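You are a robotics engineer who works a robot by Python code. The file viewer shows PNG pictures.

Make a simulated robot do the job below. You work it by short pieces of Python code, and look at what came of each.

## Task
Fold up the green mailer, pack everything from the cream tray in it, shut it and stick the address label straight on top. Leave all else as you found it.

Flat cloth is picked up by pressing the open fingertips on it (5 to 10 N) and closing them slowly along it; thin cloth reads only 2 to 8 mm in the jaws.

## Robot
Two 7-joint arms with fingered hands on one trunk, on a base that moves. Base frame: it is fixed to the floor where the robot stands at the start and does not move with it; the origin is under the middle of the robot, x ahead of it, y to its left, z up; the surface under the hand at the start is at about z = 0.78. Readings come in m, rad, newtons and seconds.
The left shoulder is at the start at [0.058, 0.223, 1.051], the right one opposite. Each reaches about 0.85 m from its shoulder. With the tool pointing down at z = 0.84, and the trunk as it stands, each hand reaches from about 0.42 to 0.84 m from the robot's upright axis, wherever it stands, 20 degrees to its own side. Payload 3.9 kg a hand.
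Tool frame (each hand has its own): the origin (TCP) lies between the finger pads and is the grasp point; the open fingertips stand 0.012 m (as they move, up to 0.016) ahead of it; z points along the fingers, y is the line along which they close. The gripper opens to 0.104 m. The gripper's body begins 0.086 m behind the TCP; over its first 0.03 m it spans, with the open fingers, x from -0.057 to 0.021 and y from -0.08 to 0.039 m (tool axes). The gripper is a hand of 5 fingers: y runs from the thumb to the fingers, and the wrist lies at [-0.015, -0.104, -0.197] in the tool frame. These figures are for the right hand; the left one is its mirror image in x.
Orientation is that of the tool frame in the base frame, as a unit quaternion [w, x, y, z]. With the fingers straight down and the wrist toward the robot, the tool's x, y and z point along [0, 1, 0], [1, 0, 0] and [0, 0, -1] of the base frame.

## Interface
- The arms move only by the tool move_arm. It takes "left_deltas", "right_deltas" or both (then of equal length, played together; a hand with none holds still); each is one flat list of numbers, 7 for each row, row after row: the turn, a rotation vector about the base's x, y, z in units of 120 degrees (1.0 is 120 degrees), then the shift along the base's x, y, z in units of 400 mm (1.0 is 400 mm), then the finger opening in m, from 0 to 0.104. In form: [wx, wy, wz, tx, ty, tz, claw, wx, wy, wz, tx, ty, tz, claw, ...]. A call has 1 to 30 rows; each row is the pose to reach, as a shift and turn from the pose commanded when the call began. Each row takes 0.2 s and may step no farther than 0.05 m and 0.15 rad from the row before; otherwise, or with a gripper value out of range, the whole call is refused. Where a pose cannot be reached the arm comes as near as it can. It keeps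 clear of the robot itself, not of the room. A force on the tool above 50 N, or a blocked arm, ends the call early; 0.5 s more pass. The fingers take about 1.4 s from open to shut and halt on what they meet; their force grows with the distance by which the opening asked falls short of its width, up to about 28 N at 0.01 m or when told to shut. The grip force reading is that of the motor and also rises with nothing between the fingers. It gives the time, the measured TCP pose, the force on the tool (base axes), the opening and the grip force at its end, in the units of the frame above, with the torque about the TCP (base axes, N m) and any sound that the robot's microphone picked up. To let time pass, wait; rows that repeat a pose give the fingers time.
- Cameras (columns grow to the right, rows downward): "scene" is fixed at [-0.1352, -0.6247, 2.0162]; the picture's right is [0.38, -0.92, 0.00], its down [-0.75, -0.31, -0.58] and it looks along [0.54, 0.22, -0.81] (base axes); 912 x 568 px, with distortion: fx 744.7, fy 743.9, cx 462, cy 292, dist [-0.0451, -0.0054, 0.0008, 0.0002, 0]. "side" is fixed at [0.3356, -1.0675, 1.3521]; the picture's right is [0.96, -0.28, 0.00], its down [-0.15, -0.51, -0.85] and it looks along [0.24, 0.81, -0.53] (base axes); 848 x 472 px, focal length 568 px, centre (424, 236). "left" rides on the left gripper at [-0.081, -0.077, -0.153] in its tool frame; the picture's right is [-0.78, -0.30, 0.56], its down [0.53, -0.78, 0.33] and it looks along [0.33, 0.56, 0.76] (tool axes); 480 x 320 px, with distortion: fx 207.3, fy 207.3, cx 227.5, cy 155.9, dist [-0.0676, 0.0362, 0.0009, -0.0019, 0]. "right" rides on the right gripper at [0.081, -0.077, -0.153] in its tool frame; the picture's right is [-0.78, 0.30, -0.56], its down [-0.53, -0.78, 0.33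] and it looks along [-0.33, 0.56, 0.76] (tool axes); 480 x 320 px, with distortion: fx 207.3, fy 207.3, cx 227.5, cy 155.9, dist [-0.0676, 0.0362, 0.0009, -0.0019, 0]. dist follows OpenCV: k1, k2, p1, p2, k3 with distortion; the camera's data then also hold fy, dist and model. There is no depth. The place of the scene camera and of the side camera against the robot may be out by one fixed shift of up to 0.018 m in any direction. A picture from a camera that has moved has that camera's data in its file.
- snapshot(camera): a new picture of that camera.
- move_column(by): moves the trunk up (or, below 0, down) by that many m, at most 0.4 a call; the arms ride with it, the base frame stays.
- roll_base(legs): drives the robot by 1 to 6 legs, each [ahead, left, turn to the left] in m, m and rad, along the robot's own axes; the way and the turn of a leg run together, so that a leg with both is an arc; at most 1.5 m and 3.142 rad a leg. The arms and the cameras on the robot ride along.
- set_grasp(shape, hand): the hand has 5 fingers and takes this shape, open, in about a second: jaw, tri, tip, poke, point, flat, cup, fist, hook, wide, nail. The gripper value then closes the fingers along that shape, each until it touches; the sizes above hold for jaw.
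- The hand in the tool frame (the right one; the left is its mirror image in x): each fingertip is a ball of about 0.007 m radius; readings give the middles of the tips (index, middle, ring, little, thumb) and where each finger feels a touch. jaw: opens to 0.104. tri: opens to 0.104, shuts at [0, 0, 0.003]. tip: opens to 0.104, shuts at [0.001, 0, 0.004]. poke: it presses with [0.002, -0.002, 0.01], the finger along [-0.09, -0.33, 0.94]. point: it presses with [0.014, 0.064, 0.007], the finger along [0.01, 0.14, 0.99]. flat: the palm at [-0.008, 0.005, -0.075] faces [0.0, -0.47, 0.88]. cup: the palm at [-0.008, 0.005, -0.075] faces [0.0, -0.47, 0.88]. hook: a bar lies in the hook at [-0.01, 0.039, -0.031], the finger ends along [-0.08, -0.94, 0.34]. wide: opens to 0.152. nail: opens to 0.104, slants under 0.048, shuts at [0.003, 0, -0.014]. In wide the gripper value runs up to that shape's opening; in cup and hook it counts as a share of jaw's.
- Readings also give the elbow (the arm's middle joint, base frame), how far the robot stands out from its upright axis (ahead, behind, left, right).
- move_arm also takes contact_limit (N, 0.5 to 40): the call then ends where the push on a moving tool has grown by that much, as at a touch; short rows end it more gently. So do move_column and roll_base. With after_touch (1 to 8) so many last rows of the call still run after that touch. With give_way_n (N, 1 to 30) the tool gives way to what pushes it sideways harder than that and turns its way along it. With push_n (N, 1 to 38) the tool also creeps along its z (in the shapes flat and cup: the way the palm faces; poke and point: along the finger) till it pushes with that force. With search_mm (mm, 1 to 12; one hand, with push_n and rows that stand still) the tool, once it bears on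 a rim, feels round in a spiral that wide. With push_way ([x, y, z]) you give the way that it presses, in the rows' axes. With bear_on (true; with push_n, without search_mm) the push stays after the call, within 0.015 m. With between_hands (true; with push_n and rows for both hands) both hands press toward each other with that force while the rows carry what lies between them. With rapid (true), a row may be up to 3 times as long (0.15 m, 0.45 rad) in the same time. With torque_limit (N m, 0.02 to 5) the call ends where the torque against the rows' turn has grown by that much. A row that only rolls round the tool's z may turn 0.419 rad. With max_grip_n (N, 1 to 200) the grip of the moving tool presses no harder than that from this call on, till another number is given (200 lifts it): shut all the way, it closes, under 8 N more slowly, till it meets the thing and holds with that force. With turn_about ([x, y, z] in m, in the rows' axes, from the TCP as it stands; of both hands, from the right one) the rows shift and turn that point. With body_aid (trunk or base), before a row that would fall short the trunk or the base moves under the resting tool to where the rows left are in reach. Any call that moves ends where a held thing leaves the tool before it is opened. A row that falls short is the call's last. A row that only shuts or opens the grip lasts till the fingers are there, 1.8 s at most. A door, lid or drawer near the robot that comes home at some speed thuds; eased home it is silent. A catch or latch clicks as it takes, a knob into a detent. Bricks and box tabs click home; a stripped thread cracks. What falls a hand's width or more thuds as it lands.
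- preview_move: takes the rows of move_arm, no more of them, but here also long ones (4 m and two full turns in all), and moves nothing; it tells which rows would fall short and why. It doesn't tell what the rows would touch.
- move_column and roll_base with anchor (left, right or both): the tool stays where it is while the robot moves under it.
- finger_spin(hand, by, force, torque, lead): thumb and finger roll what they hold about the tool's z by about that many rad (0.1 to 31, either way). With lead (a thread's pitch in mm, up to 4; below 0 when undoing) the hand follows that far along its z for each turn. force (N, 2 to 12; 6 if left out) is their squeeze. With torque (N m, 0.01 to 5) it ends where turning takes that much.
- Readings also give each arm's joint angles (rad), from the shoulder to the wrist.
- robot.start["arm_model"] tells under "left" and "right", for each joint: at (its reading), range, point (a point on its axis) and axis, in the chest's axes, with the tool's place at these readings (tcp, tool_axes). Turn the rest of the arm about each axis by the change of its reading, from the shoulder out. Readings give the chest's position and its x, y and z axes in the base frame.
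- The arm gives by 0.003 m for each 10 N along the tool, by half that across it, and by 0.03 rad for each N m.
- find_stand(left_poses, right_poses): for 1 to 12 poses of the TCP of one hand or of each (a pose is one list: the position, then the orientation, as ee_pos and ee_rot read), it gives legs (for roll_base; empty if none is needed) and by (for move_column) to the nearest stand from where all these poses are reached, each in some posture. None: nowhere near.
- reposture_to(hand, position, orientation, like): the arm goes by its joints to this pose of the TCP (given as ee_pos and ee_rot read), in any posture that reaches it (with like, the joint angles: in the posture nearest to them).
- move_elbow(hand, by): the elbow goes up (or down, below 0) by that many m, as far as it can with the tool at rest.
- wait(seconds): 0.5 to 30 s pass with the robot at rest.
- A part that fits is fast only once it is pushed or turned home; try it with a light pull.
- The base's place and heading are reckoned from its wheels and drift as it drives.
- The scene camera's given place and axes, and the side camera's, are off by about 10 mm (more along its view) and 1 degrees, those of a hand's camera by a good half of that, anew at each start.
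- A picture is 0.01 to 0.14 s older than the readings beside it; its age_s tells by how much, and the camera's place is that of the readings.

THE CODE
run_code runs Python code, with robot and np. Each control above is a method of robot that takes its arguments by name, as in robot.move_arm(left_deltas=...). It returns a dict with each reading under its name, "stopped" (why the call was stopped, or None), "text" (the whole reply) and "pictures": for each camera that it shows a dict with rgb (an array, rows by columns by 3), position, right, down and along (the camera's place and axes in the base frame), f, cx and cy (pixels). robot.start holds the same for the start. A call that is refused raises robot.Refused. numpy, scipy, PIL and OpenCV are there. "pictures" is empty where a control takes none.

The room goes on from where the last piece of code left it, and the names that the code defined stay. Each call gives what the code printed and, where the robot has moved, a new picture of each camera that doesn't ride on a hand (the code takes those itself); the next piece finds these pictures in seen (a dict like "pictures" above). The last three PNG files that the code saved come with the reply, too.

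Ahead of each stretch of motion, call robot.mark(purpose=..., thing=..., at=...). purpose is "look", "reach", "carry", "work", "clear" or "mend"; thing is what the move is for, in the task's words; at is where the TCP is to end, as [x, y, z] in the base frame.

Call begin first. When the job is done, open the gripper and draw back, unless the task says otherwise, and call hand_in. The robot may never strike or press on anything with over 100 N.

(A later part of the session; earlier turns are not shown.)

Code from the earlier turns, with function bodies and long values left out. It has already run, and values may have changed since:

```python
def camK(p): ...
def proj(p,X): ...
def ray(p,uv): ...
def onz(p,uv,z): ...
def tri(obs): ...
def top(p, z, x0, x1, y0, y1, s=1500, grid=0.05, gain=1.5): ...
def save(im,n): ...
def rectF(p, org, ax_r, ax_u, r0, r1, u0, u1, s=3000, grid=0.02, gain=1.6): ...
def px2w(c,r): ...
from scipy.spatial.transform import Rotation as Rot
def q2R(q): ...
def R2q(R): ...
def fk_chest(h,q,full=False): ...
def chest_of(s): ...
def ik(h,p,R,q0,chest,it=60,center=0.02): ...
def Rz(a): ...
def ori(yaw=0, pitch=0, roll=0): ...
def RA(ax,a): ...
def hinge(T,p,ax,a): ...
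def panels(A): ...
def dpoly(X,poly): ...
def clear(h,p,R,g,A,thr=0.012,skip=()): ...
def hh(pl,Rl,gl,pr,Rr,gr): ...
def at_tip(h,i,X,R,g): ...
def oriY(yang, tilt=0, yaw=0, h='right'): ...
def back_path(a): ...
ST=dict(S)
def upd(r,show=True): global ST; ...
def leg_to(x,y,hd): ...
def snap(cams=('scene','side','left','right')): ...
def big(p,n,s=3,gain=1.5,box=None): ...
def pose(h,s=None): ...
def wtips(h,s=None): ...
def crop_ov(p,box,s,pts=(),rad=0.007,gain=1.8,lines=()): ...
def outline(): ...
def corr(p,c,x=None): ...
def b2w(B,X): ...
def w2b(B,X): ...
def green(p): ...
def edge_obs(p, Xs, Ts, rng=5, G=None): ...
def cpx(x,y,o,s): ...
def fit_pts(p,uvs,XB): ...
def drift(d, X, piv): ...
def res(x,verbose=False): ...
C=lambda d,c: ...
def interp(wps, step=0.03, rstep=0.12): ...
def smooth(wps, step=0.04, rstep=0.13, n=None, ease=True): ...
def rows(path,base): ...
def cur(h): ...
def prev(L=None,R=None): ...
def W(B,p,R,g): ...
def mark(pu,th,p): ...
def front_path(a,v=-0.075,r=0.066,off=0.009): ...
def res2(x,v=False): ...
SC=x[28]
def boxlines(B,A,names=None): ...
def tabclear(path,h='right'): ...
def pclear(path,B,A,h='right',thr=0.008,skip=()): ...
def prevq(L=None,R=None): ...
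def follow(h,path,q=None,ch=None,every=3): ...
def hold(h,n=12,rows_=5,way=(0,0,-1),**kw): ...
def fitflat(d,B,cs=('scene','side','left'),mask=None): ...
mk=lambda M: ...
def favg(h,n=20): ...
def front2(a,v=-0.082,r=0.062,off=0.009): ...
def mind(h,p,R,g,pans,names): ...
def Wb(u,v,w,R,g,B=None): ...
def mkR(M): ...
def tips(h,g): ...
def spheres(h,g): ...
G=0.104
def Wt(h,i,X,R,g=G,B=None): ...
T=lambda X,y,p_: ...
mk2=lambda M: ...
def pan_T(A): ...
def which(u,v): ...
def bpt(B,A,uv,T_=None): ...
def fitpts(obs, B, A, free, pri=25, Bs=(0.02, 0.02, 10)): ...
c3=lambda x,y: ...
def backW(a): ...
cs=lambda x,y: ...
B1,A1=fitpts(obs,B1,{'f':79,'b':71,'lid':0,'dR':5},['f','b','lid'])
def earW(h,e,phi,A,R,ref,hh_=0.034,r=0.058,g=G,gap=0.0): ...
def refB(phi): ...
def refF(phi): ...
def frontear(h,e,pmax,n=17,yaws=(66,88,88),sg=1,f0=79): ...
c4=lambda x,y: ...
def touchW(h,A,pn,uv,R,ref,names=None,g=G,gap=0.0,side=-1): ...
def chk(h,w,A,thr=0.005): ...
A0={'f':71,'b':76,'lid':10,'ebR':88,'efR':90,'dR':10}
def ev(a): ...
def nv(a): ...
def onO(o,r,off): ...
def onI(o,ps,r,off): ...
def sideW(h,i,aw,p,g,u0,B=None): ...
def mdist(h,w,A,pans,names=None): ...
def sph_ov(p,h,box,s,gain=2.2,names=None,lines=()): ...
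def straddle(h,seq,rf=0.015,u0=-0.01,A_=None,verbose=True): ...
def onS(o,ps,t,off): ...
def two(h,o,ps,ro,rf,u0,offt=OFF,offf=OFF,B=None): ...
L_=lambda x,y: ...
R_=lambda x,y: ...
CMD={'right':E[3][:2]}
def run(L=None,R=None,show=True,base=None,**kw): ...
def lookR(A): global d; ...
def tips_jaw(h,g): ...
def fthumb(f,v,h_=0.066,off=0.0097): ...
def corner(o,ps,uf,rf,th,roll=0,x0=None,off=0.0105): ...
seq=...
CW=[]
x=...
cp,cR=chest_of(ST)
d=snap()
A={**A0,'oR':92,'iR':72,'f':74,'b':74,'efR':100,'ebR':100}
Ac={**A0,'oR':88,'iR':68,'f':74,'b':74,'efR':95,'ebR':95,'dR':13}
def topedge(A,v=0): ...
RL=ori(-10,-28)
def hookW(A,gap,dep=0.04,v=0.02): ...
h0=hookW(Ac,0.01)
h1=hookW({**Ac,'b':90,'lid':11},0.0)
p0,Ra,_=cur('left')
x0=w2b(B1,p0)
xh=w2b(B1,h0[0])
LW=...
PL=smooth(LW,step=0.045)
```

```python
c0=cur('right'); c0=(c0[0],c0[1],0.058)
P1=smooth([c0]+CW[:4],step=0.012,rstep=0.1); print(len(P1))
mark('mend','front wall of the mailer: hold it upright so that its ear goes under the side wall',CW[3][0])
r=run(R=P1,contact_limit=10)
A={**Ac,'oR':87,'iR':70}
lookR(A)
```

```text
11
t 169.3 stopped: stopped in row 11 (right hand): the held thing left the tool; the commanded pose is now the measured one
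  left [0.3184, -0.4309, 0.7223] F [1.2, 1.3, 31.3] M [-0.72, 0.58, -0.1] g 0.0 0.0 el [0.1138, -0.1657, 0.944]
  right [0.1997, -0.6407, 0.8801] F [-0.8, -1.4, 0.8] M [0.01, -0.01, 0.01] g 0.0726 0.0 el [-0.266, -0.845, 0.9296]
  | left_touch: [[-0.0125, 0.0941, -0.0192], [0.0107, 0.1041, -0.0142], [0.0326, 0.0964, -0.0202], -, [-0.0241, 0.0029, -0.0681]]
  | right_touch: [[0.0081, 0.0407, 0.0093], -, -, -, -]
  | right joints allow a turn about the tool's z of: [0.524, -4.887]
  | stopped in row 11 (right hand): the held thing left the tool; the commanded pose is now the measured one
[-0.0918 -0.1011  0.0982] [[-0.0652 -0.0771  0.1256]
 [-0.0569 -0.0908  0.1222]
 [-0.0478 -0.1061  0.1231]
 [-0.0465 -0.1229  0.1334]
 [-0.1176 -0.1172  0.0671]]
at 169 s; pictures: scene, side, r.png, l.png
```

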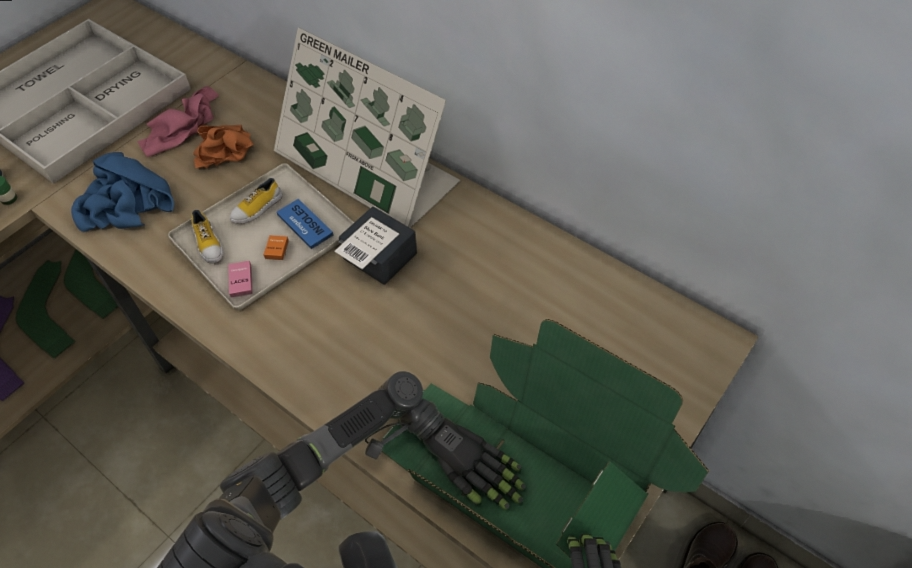

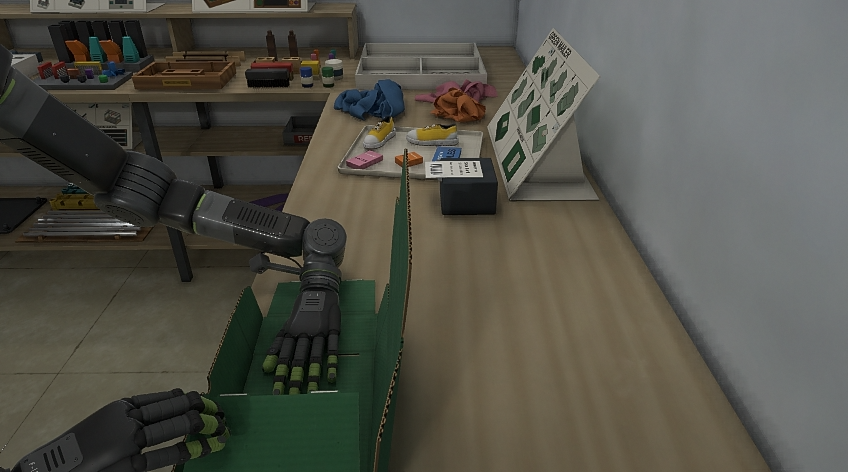

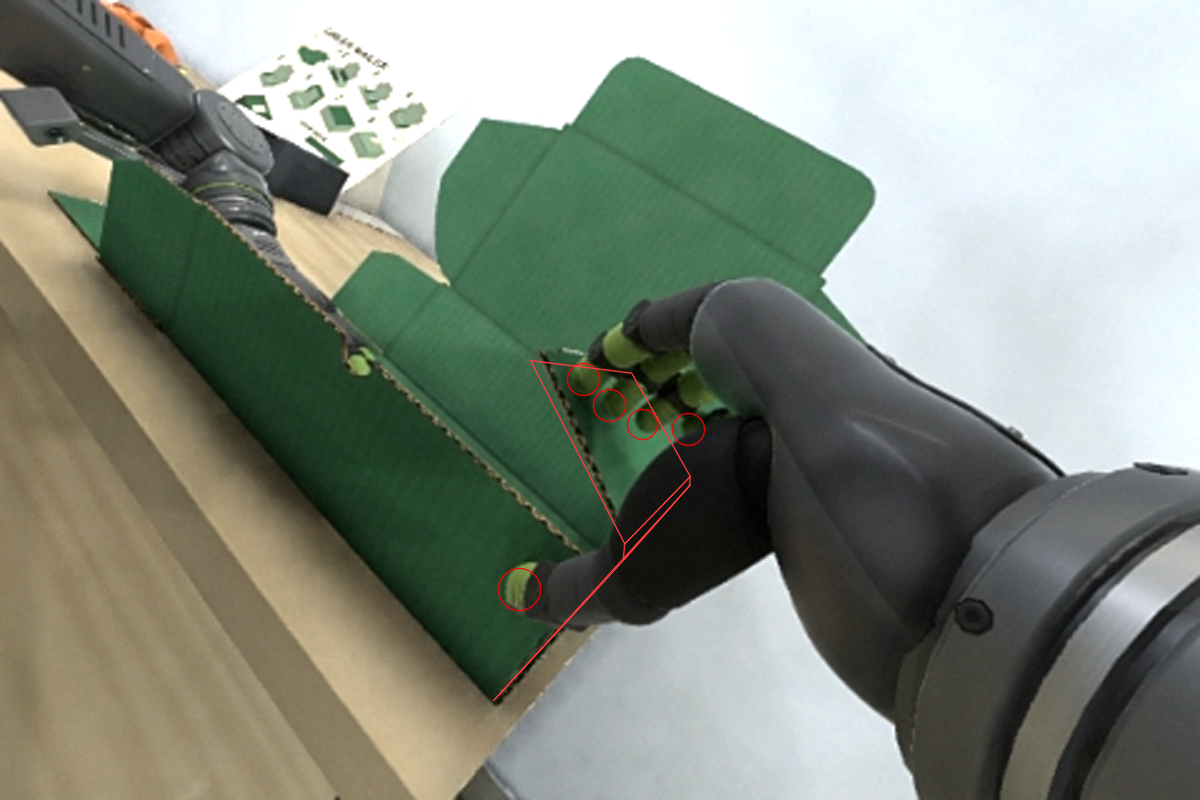

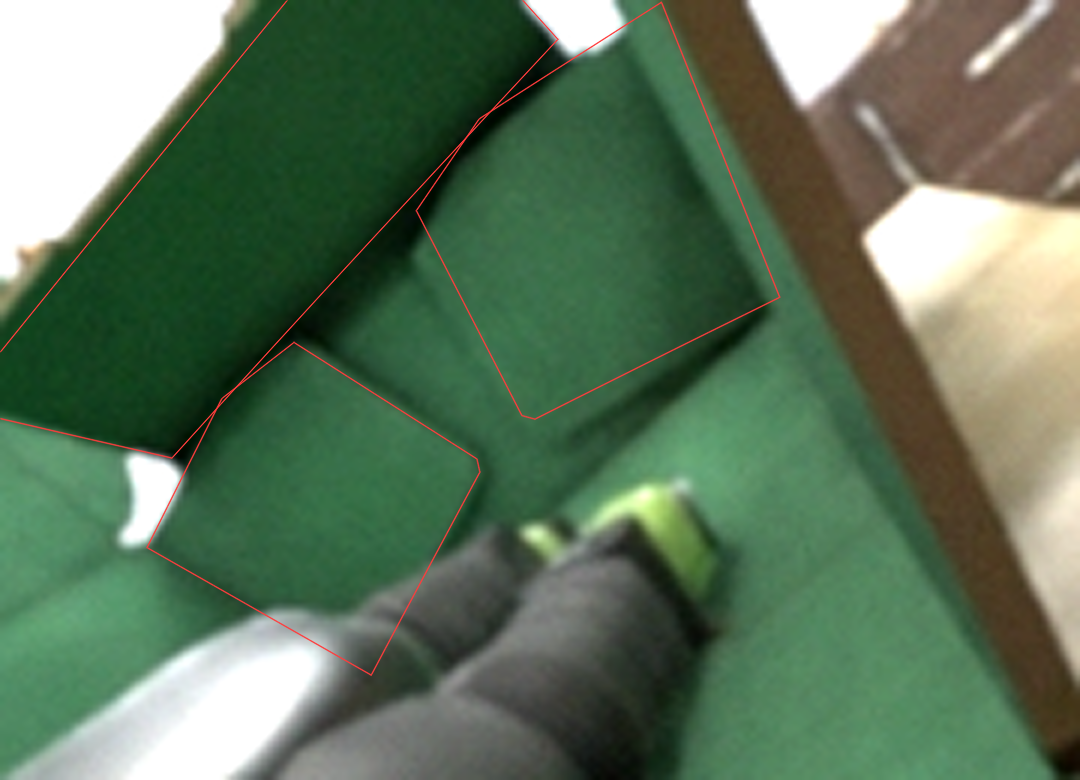

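```python
p0,Ra,_=cur('left'); x0=w2b(B1,p0)
LW=[(p0,Ra,G),Wb(x0[0],x0[1],x0[2]+0.06,ori(-88,22),G),Wb(-0.04,0.13,0.13,ori(-65,10),G),Wb(-0.035,0.08,0.29,ori(-35,-5),G),Wb(xh[0]-0.04,xh[1]+0.01,xh[2]+0.045,ori(-14,-15),G),Wb(xh[0]+0.002,xh[1],xh[2]+0.026,ori(-10,-23),G),(h0[0]+Rz(B1[2])@[0.005,0,0],h0[1],G)]
PL=smooth(LW,step=0.042); pclear(PL,B1,Ac,'left',0.015,skip=('floor','oL','sL','iL'))
CMD['left']=(p0-[0,0,0.02],Ra)
PL=[(p0+[0,0,0.004],Ra,G)]+PL
mark('reach','lid of the mailer: hold the back wall upright by it',h0[0])
r=run(L=PL,base='cmd')
print(np.round(pose('left')[0]-PL[-1][0],4))
d=snap()
A={**Ac,'oR':88,'iR':73,'f':80}
save(crop_ov(C(d,'scene'),(380,240,780,568),2.8,wtips('left'),gain=2,lines=boxlines(B1,A)),'s.png')
save(crop_ov(C(d,'side'),(140,0,520,472),2.2,wtips('left'),gain=2,lines=boxlines(B1,A)),'d.png')
```

```text
14 [(15, 'tuck', 'th')]
t 170.1 stopped: stopped in row 1 (right hand): the held thing left the tool; the commanded pose is now the measured one
  left [0.3194, -0.4342, 0.7256] F [-1.2, -0.8, 6.3] M [-0.5, 0.03, -0.09] g 0.0963 0.0 el [0.1122, -0.1666, 0.9428]
  right [0.2014, -0.6412, 0.8811] F [-0.6, -0.3, 0.0] M [0.05, -0.02, -0.04] g 0.0715 0.1 el [-0.2634, -0.8436, 0.931]
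  | left_touch: [[-0.0119, 0.0903, -0.0172], [0.0111, 0.1011, -0.0115], [0.0321, 0.092, -0.0167], -, -]
  | right_touch: [[0.0078, 0.0415, 0.0082], -, -, -, -]
  | left joints allow a turn about the tool's z of: [1.571, -3.142]
  | stopped in row 1 (right hand): the held thing left the tool; the commanded pose is now the measured one
[-0.0913  0.1236 -0.3731]
at 170 s; pictures: scene, side, s.png, d.png
```

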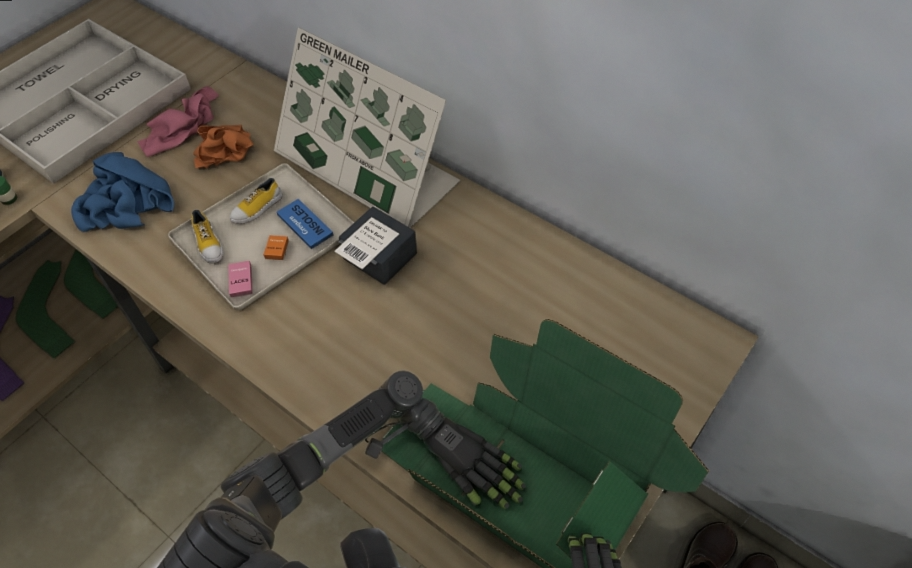

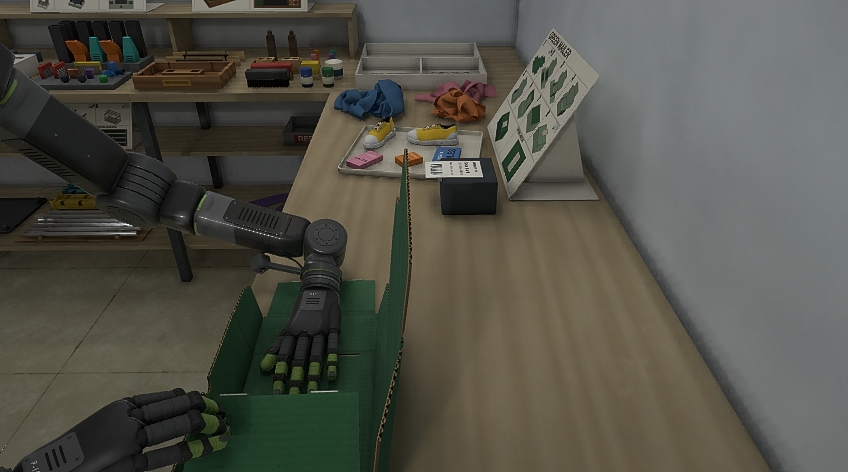

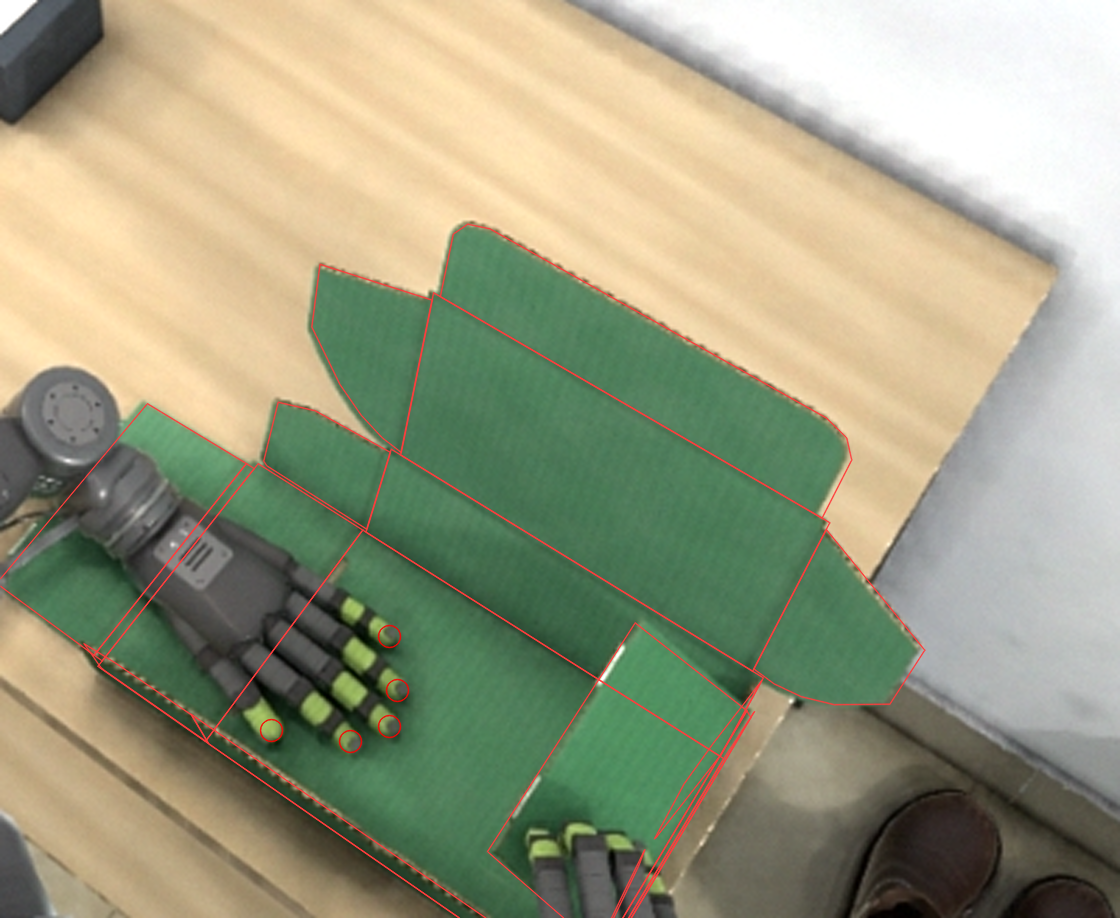

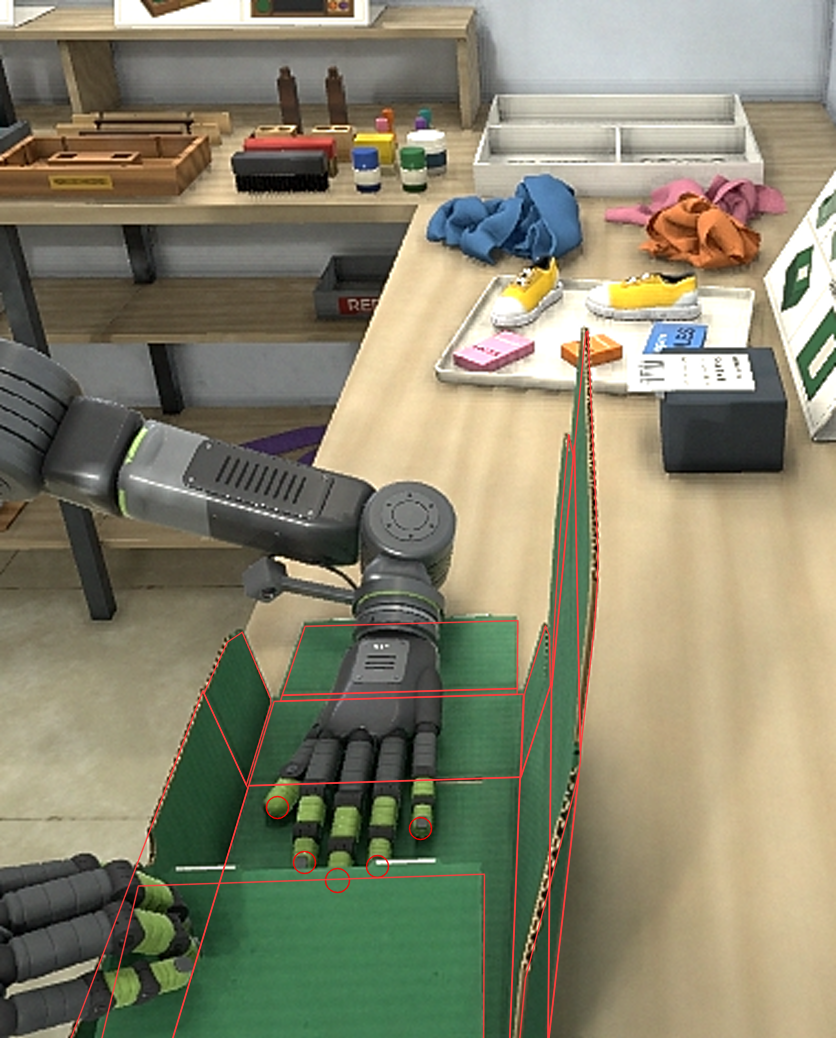

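```python
import re
def runc(L=None,R=None,base=None,maxn=4,**kw):
    # as run, but goes on where a call ended only because a loose touch was taken for a lost hold
    n=max(len(v) for v in (L,R) if v is not None)
    pad=lambda v:None if v is None else list(v)+[v[-1]]*(n-len(v))
    L,R=pad(L),pad(R); assert n<=30
    for k in range(maxn):
        r=run(L=L,R=R,base=base,**kw)
        if not r['stopped'] or 'held thing left' not in r['stopped']: break
        i=int(re.search(r'row (\d+)',r['stopped']).group(1))-1
        ref=L if L is not None else R; hN='left' if L is not None else 'right'
        cost=[sum(np.linalg.norm(v[j][0]-pose(h)[0])+0.3*Rot.from_matrix(v[j][1]@pose(h)[1].T).magnitude() for h,v in (('left',L),('right',R)) if v is not None) for j in range(min(i+1,len(ref)))]
        i=int(np.argmin(cost))
        if i>=len(ref)-1 and cost[-1]<0.003: break
        i=min(i+1,len(ref)-1) if cost[i]<0.01 else i
        L=None if L is None else L[i:]; R=None if R is None else R[i:]; base=None
    return r
p0,Ra,_=cur('left')
LW[0]=(p0,Ra,G)
PL=smooth(LW,step=0.042); PL=[(w[0]+[0,0,0.002],w[1],w[2]) for w in PL]
pr_,Rr_,_=cur('right'); gr=0.076
mark('reach','lid of the mailer: hold the back wall upright by it',h0[0])
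r=runc(L=PL,R=[(pr_-Rr_[:,1]*0.002,Rr_,gr)])
print(np.round(pose('left')[0]-PL[-1][0],4))
d=snap()
A={**Ac,'oR':89,'iR':72,'f':80}
save(crop_ov(C(d,'scene'),(380,240,780,568),2.8,wtips('left'),gain=2,lines=boxlines(B1,A)),'s.png')
save(crop_ov(C(d,'side'),(140,0,520,472),2.2,wtips('left'),gain=2,lines=boxlines(B1,A)),'d.png')
```

```text
t 174.4 stopped: None
  left [0.4125, -0.554, 1.0949] F [0.2, 0.6, -0.7] M [0.02, 0.01, 0.0] g 0.0 0.1 el [0.2826, -0.2945, 1.2215]
  right [0.1999, -0.6424, 0.8789] F [0.0, -0.1, 1.2] M [0.01, -0.04, -0.03] g 0.0758 0.0 el [-0.2702, -0.8452, 0.9305]
  | right_touch: [[0.0069, 0.0428, 0.0091], -, -, -, -]
  | left joints allow a turn about the tool's z of: [1.396, -1.222]
  | right joints allow a turn about the tool's z of: [0.524, -4.887]
[ 0.0018  0.0038 -0.0058]
at 174 s; pictures: scene, side, s.png, d.png
```

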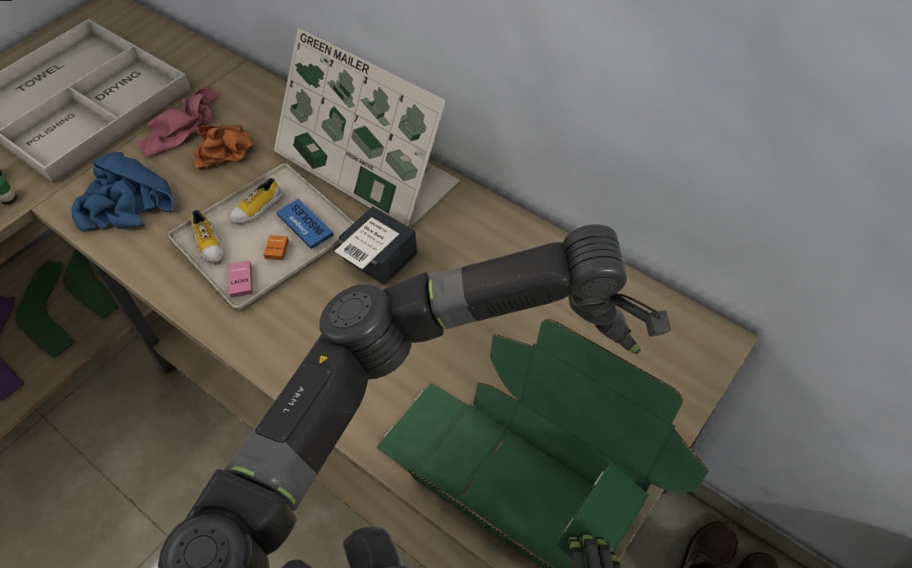

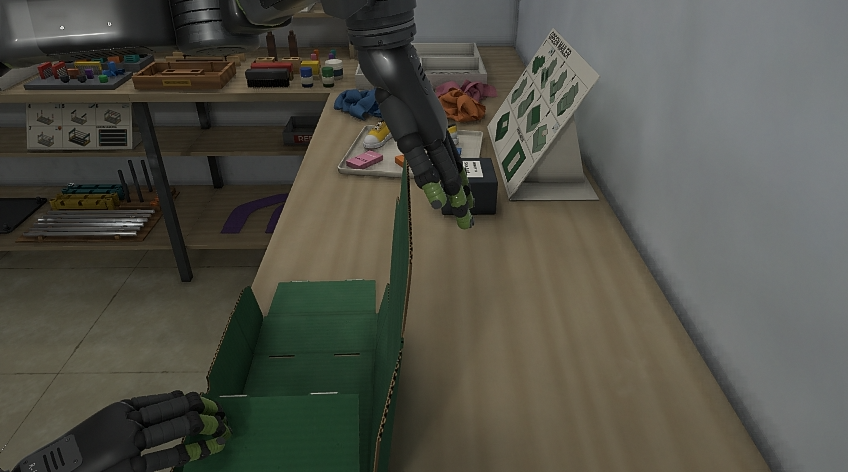

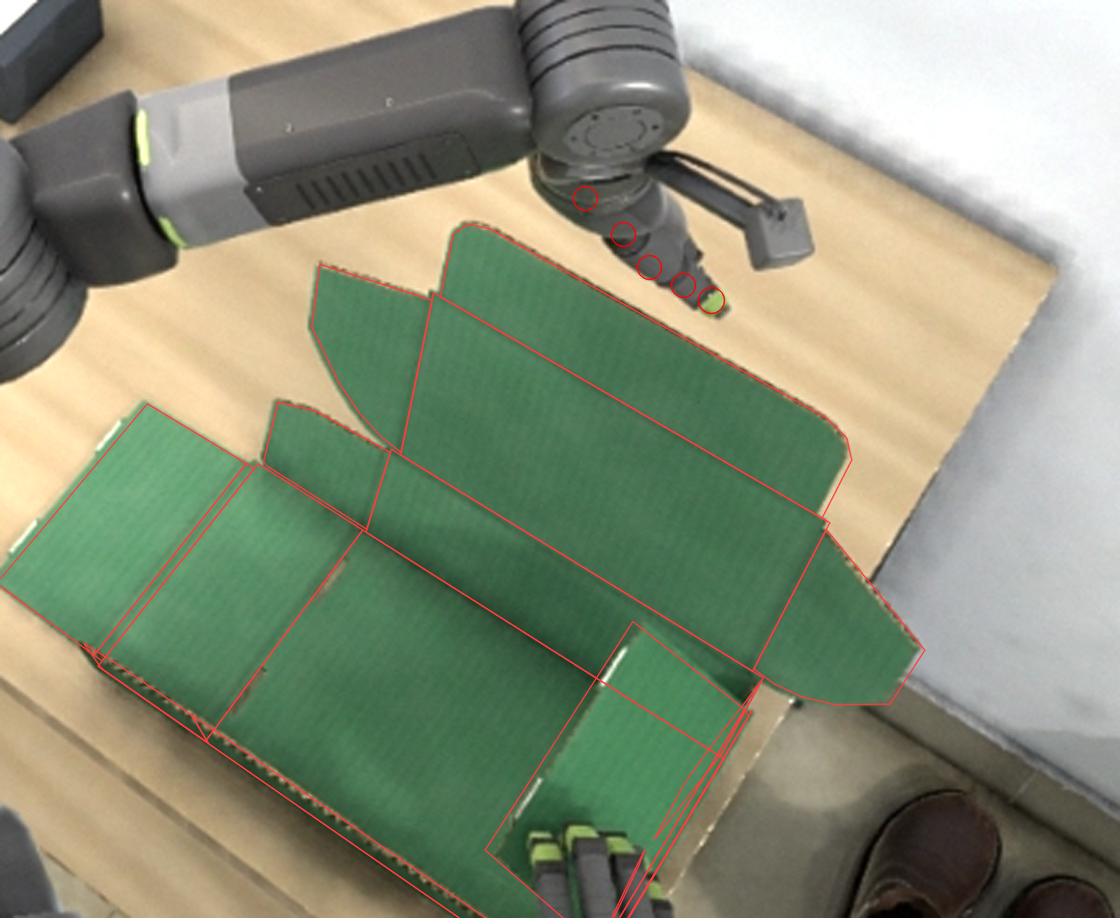

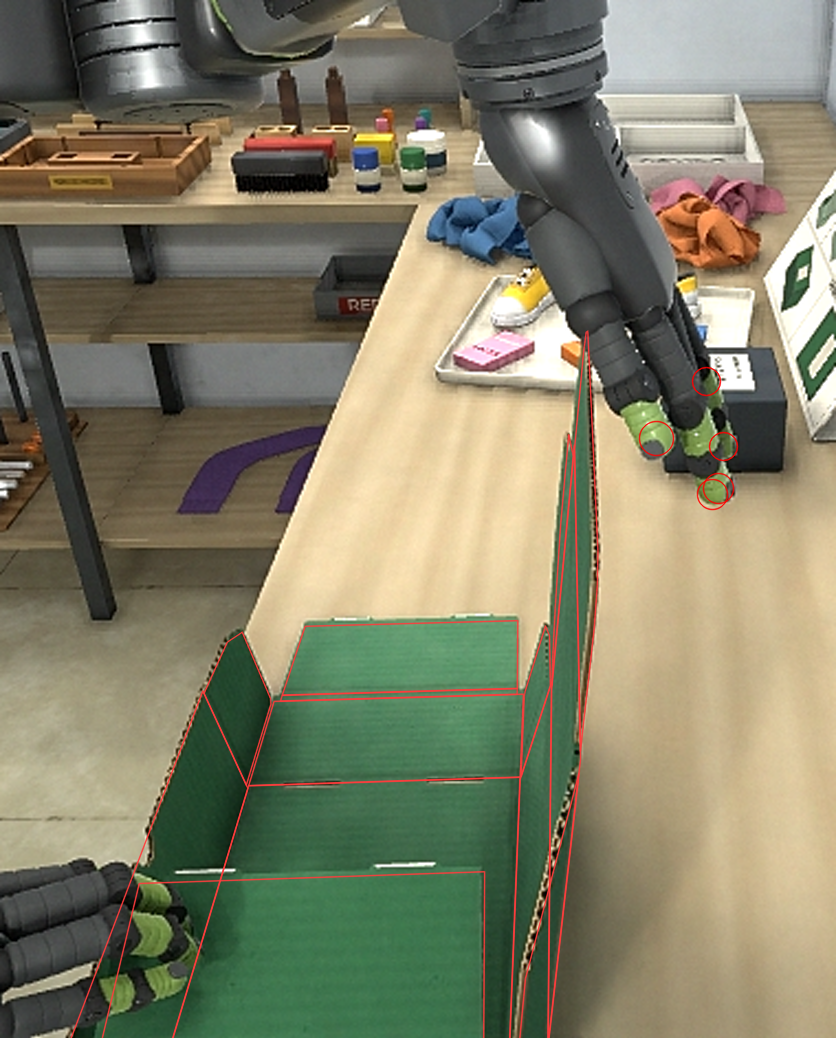

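```python
PL=smooth([cur('left'),h1],n=9); PR=smooth([cur('right'),CW[4]],n=9)
mark('work','front and back walls of the mailer: hold them upright',CW[4][0])
r=runc(L=PL,R=PR)
def look2(A,rbox=(0,0,480,320),B=None):
    global d
    B=B1 if B is None else B
    d=snap()
    save(crop_ov(C(d,'scene'),(380,240,780,568),2.8,(),gain=2,lines=boxlines(B,A)),'s.png')
    save(crop_ov(C(d,'side'),(140,100,520,472),2.6,(),gain=2,lines=boxlines(B,A)),'d.png')
    save(crop_ov(C(d,'right'),rbox,2.5,wtips('right'),lines=boxlines(B,A,['oR','iR','sR','f','b'])),'r.png')
    print(np.round(w2b(B,pose('right')[0]),4),np.round([w2b(B,t) for t in wtips('right')],4))
look2({**Ac,'oR':88,'iR':73,'f':89,'b':89,'efR':90,'ebR':90})
```

```text
t 177.2 stopped: None
  left [0.3016, -0.5336, 1.0999] F [0.0, 0.1, 0.3] M [-0.05, 0.02, 0.02] g 0.0 0.1 el [0.2784, -0.2292, 1.2373]
  right [0.2114, -0.6416, 0.8832] F [-0.5, -1.3, 0.0] M [0.01, -0.01, 0.0] g 0.0576 0.0 el [-0.2137, -0.9295, 0.9768]
  | left_touch: [-, -, -, -, [-0.048, 0.0575, -0.0395]]
  | left joints allow a turn about the tool's z of: [2.269, -1.745]
  | right joints allow a turn about the tool's z of: [0.873, -0.175]
[-0.0802 -0.0993  0.1013] [[-0.0633 -0.0749  0.1236]
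 [-0.0513 -0.0867  0.122 ]
 [-0.0394 -0.0993  0.1227]
 [-0.034  -0.1157  0.1328]
 [-0.0993 -0.1171  0.0737]]
at 177 s; pictures: scene, side, s.png, d.png, r.png
```

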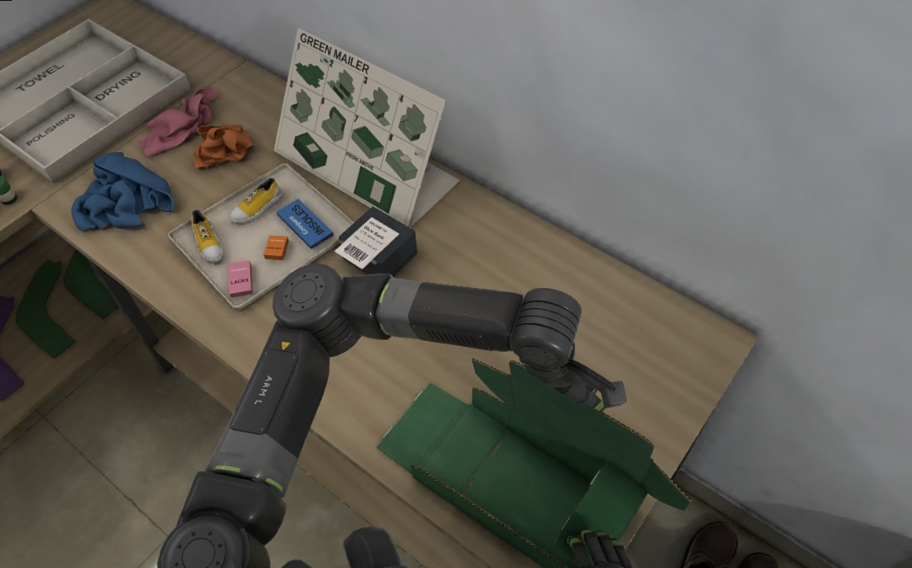

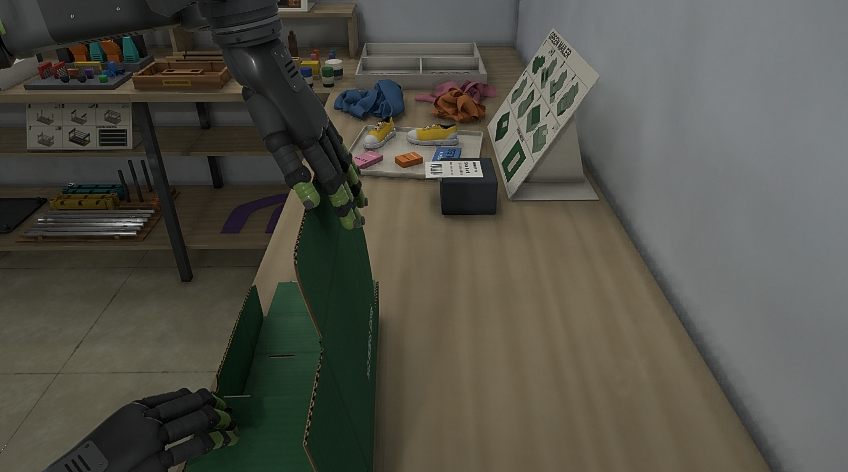

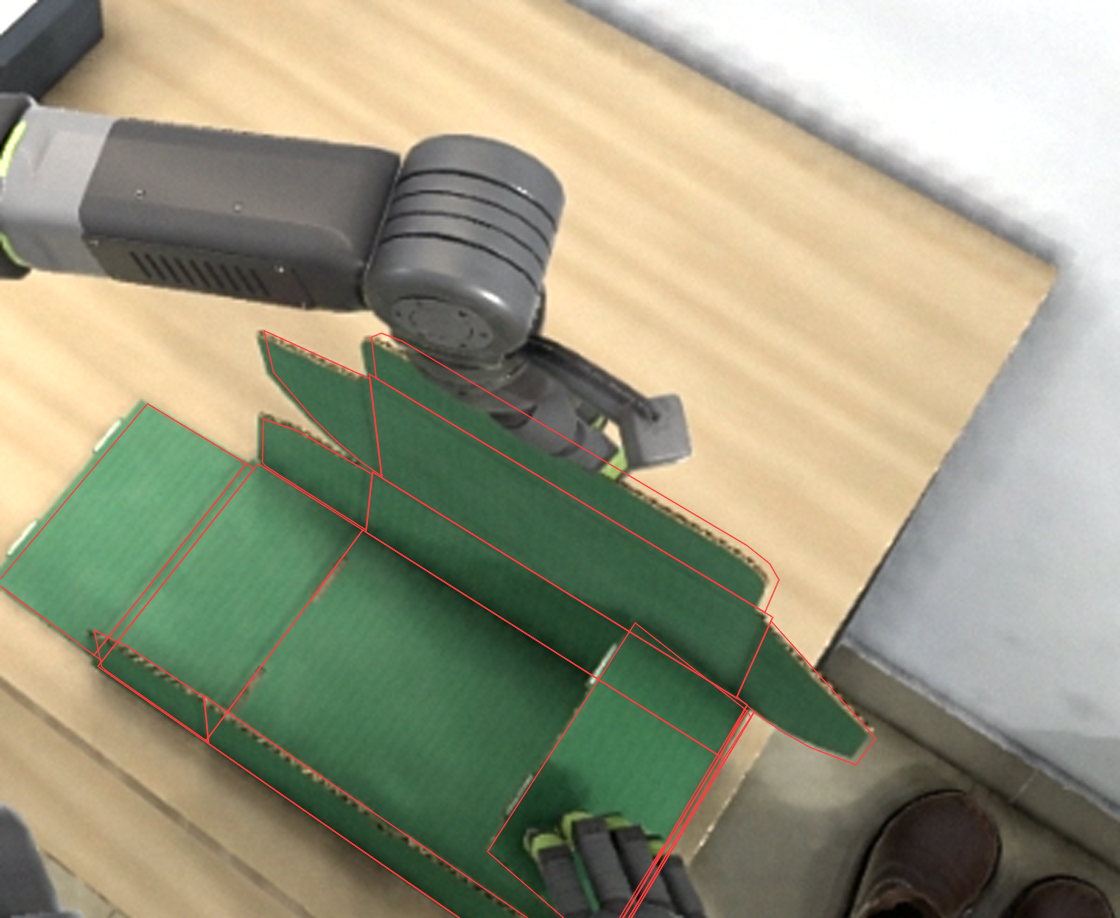

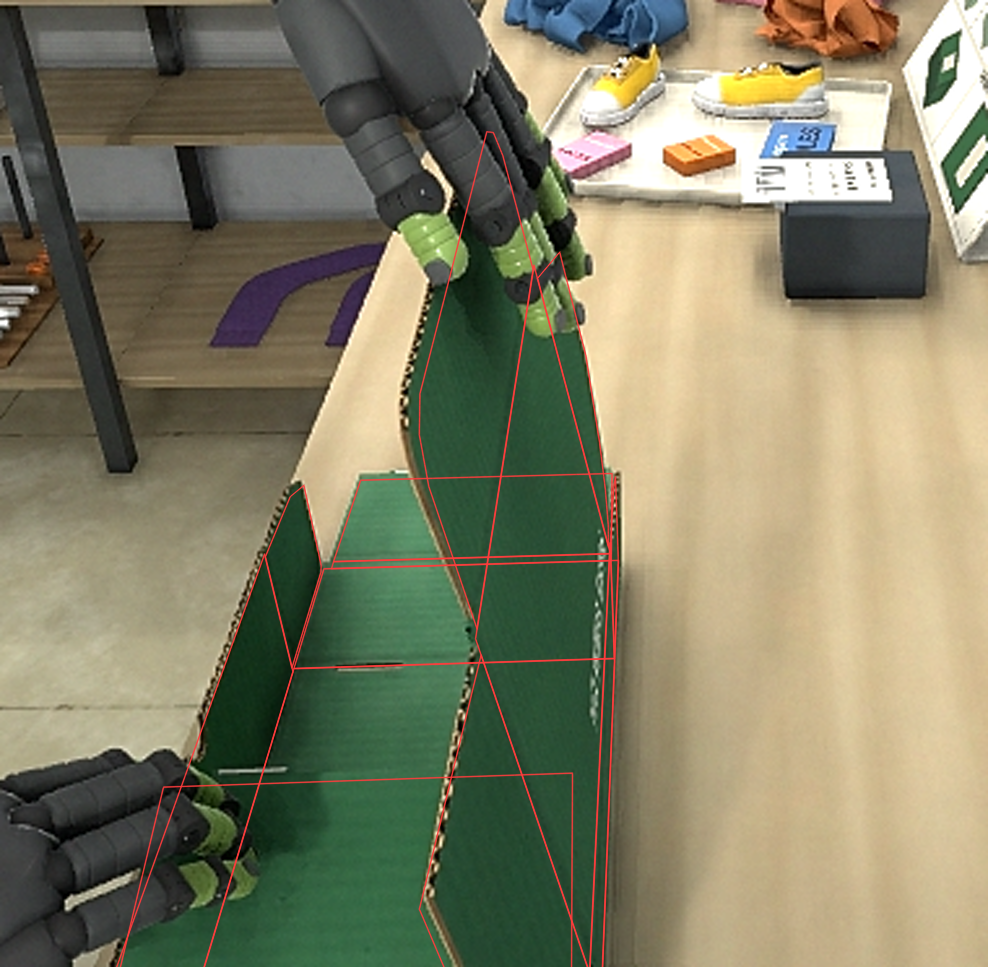

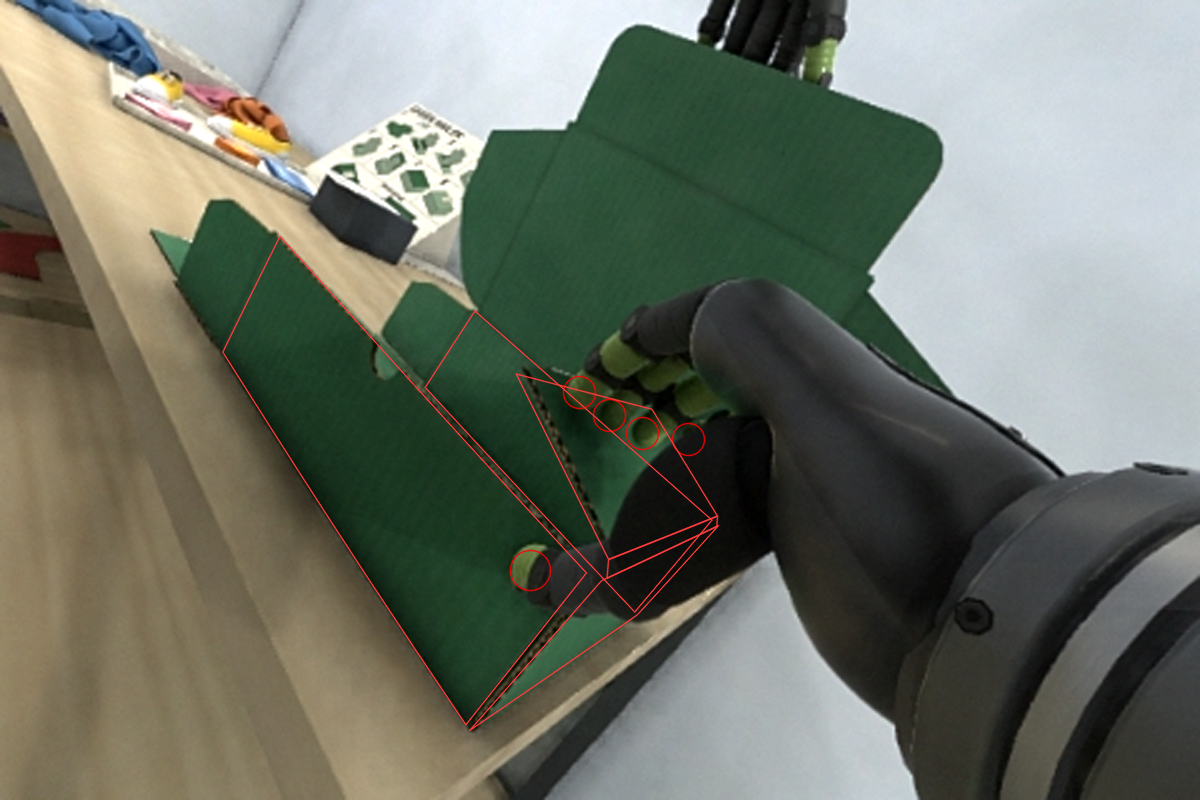

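```python
PR=smooth([cur('right')]+CW[5:9],step=0.006,rstep=0.08,ease=False); print(len(PR))
mark('work','right inner wall of the mailer: roll it over the ears',CW[8][0])
r=runc(R=PR,contact_limit=6)
look2({**Ac,'oR':85,'iR':132,'f':88,'b':90,'efR':90,'ebR':90})
```

```text
8
t 179.4 stopped: None
  left [0.3019, -0.5333, 1.0997] F [-0.1, -0.5, 0.4] M [-0.01, -0.06, 0.04] g 0.0 0.0 el [0.2784, -0.2292, 1.2373]
  right [0.2159, -0.6403, 0.853] F [0.2, 1.4, 2.1] M [-0.05, -0.12, 0.04] g 0.0485 0.0 el [-0.1219, -0.9374, 0.9857]
  | left_touch: [-, -, -, -, [-0.044, 0.0572, -0.0409]]
  | right_touch: [-, -, [-0.0309, 0.032, 0.008], [-0.0453, 0.0308, -0.0101], [-0.0041, -0.0271, 0.0022]]
  | right joints allow a turn about the tool's z of: [1.571, -3.316]
[-0.0761 -0.097   0.0711] [[-0.0594 -0.0702  0.0757]
 [-0.0469 -0.0809  0.0712]
 [-0.0339 -0.0918  0.0705]
 [-0.0214 -0.1031  0.0781]
 [-0.0985 -0.1179  0.0617]]
at 179 s; pictures: scene, side, s.png, d.png, r.png
```

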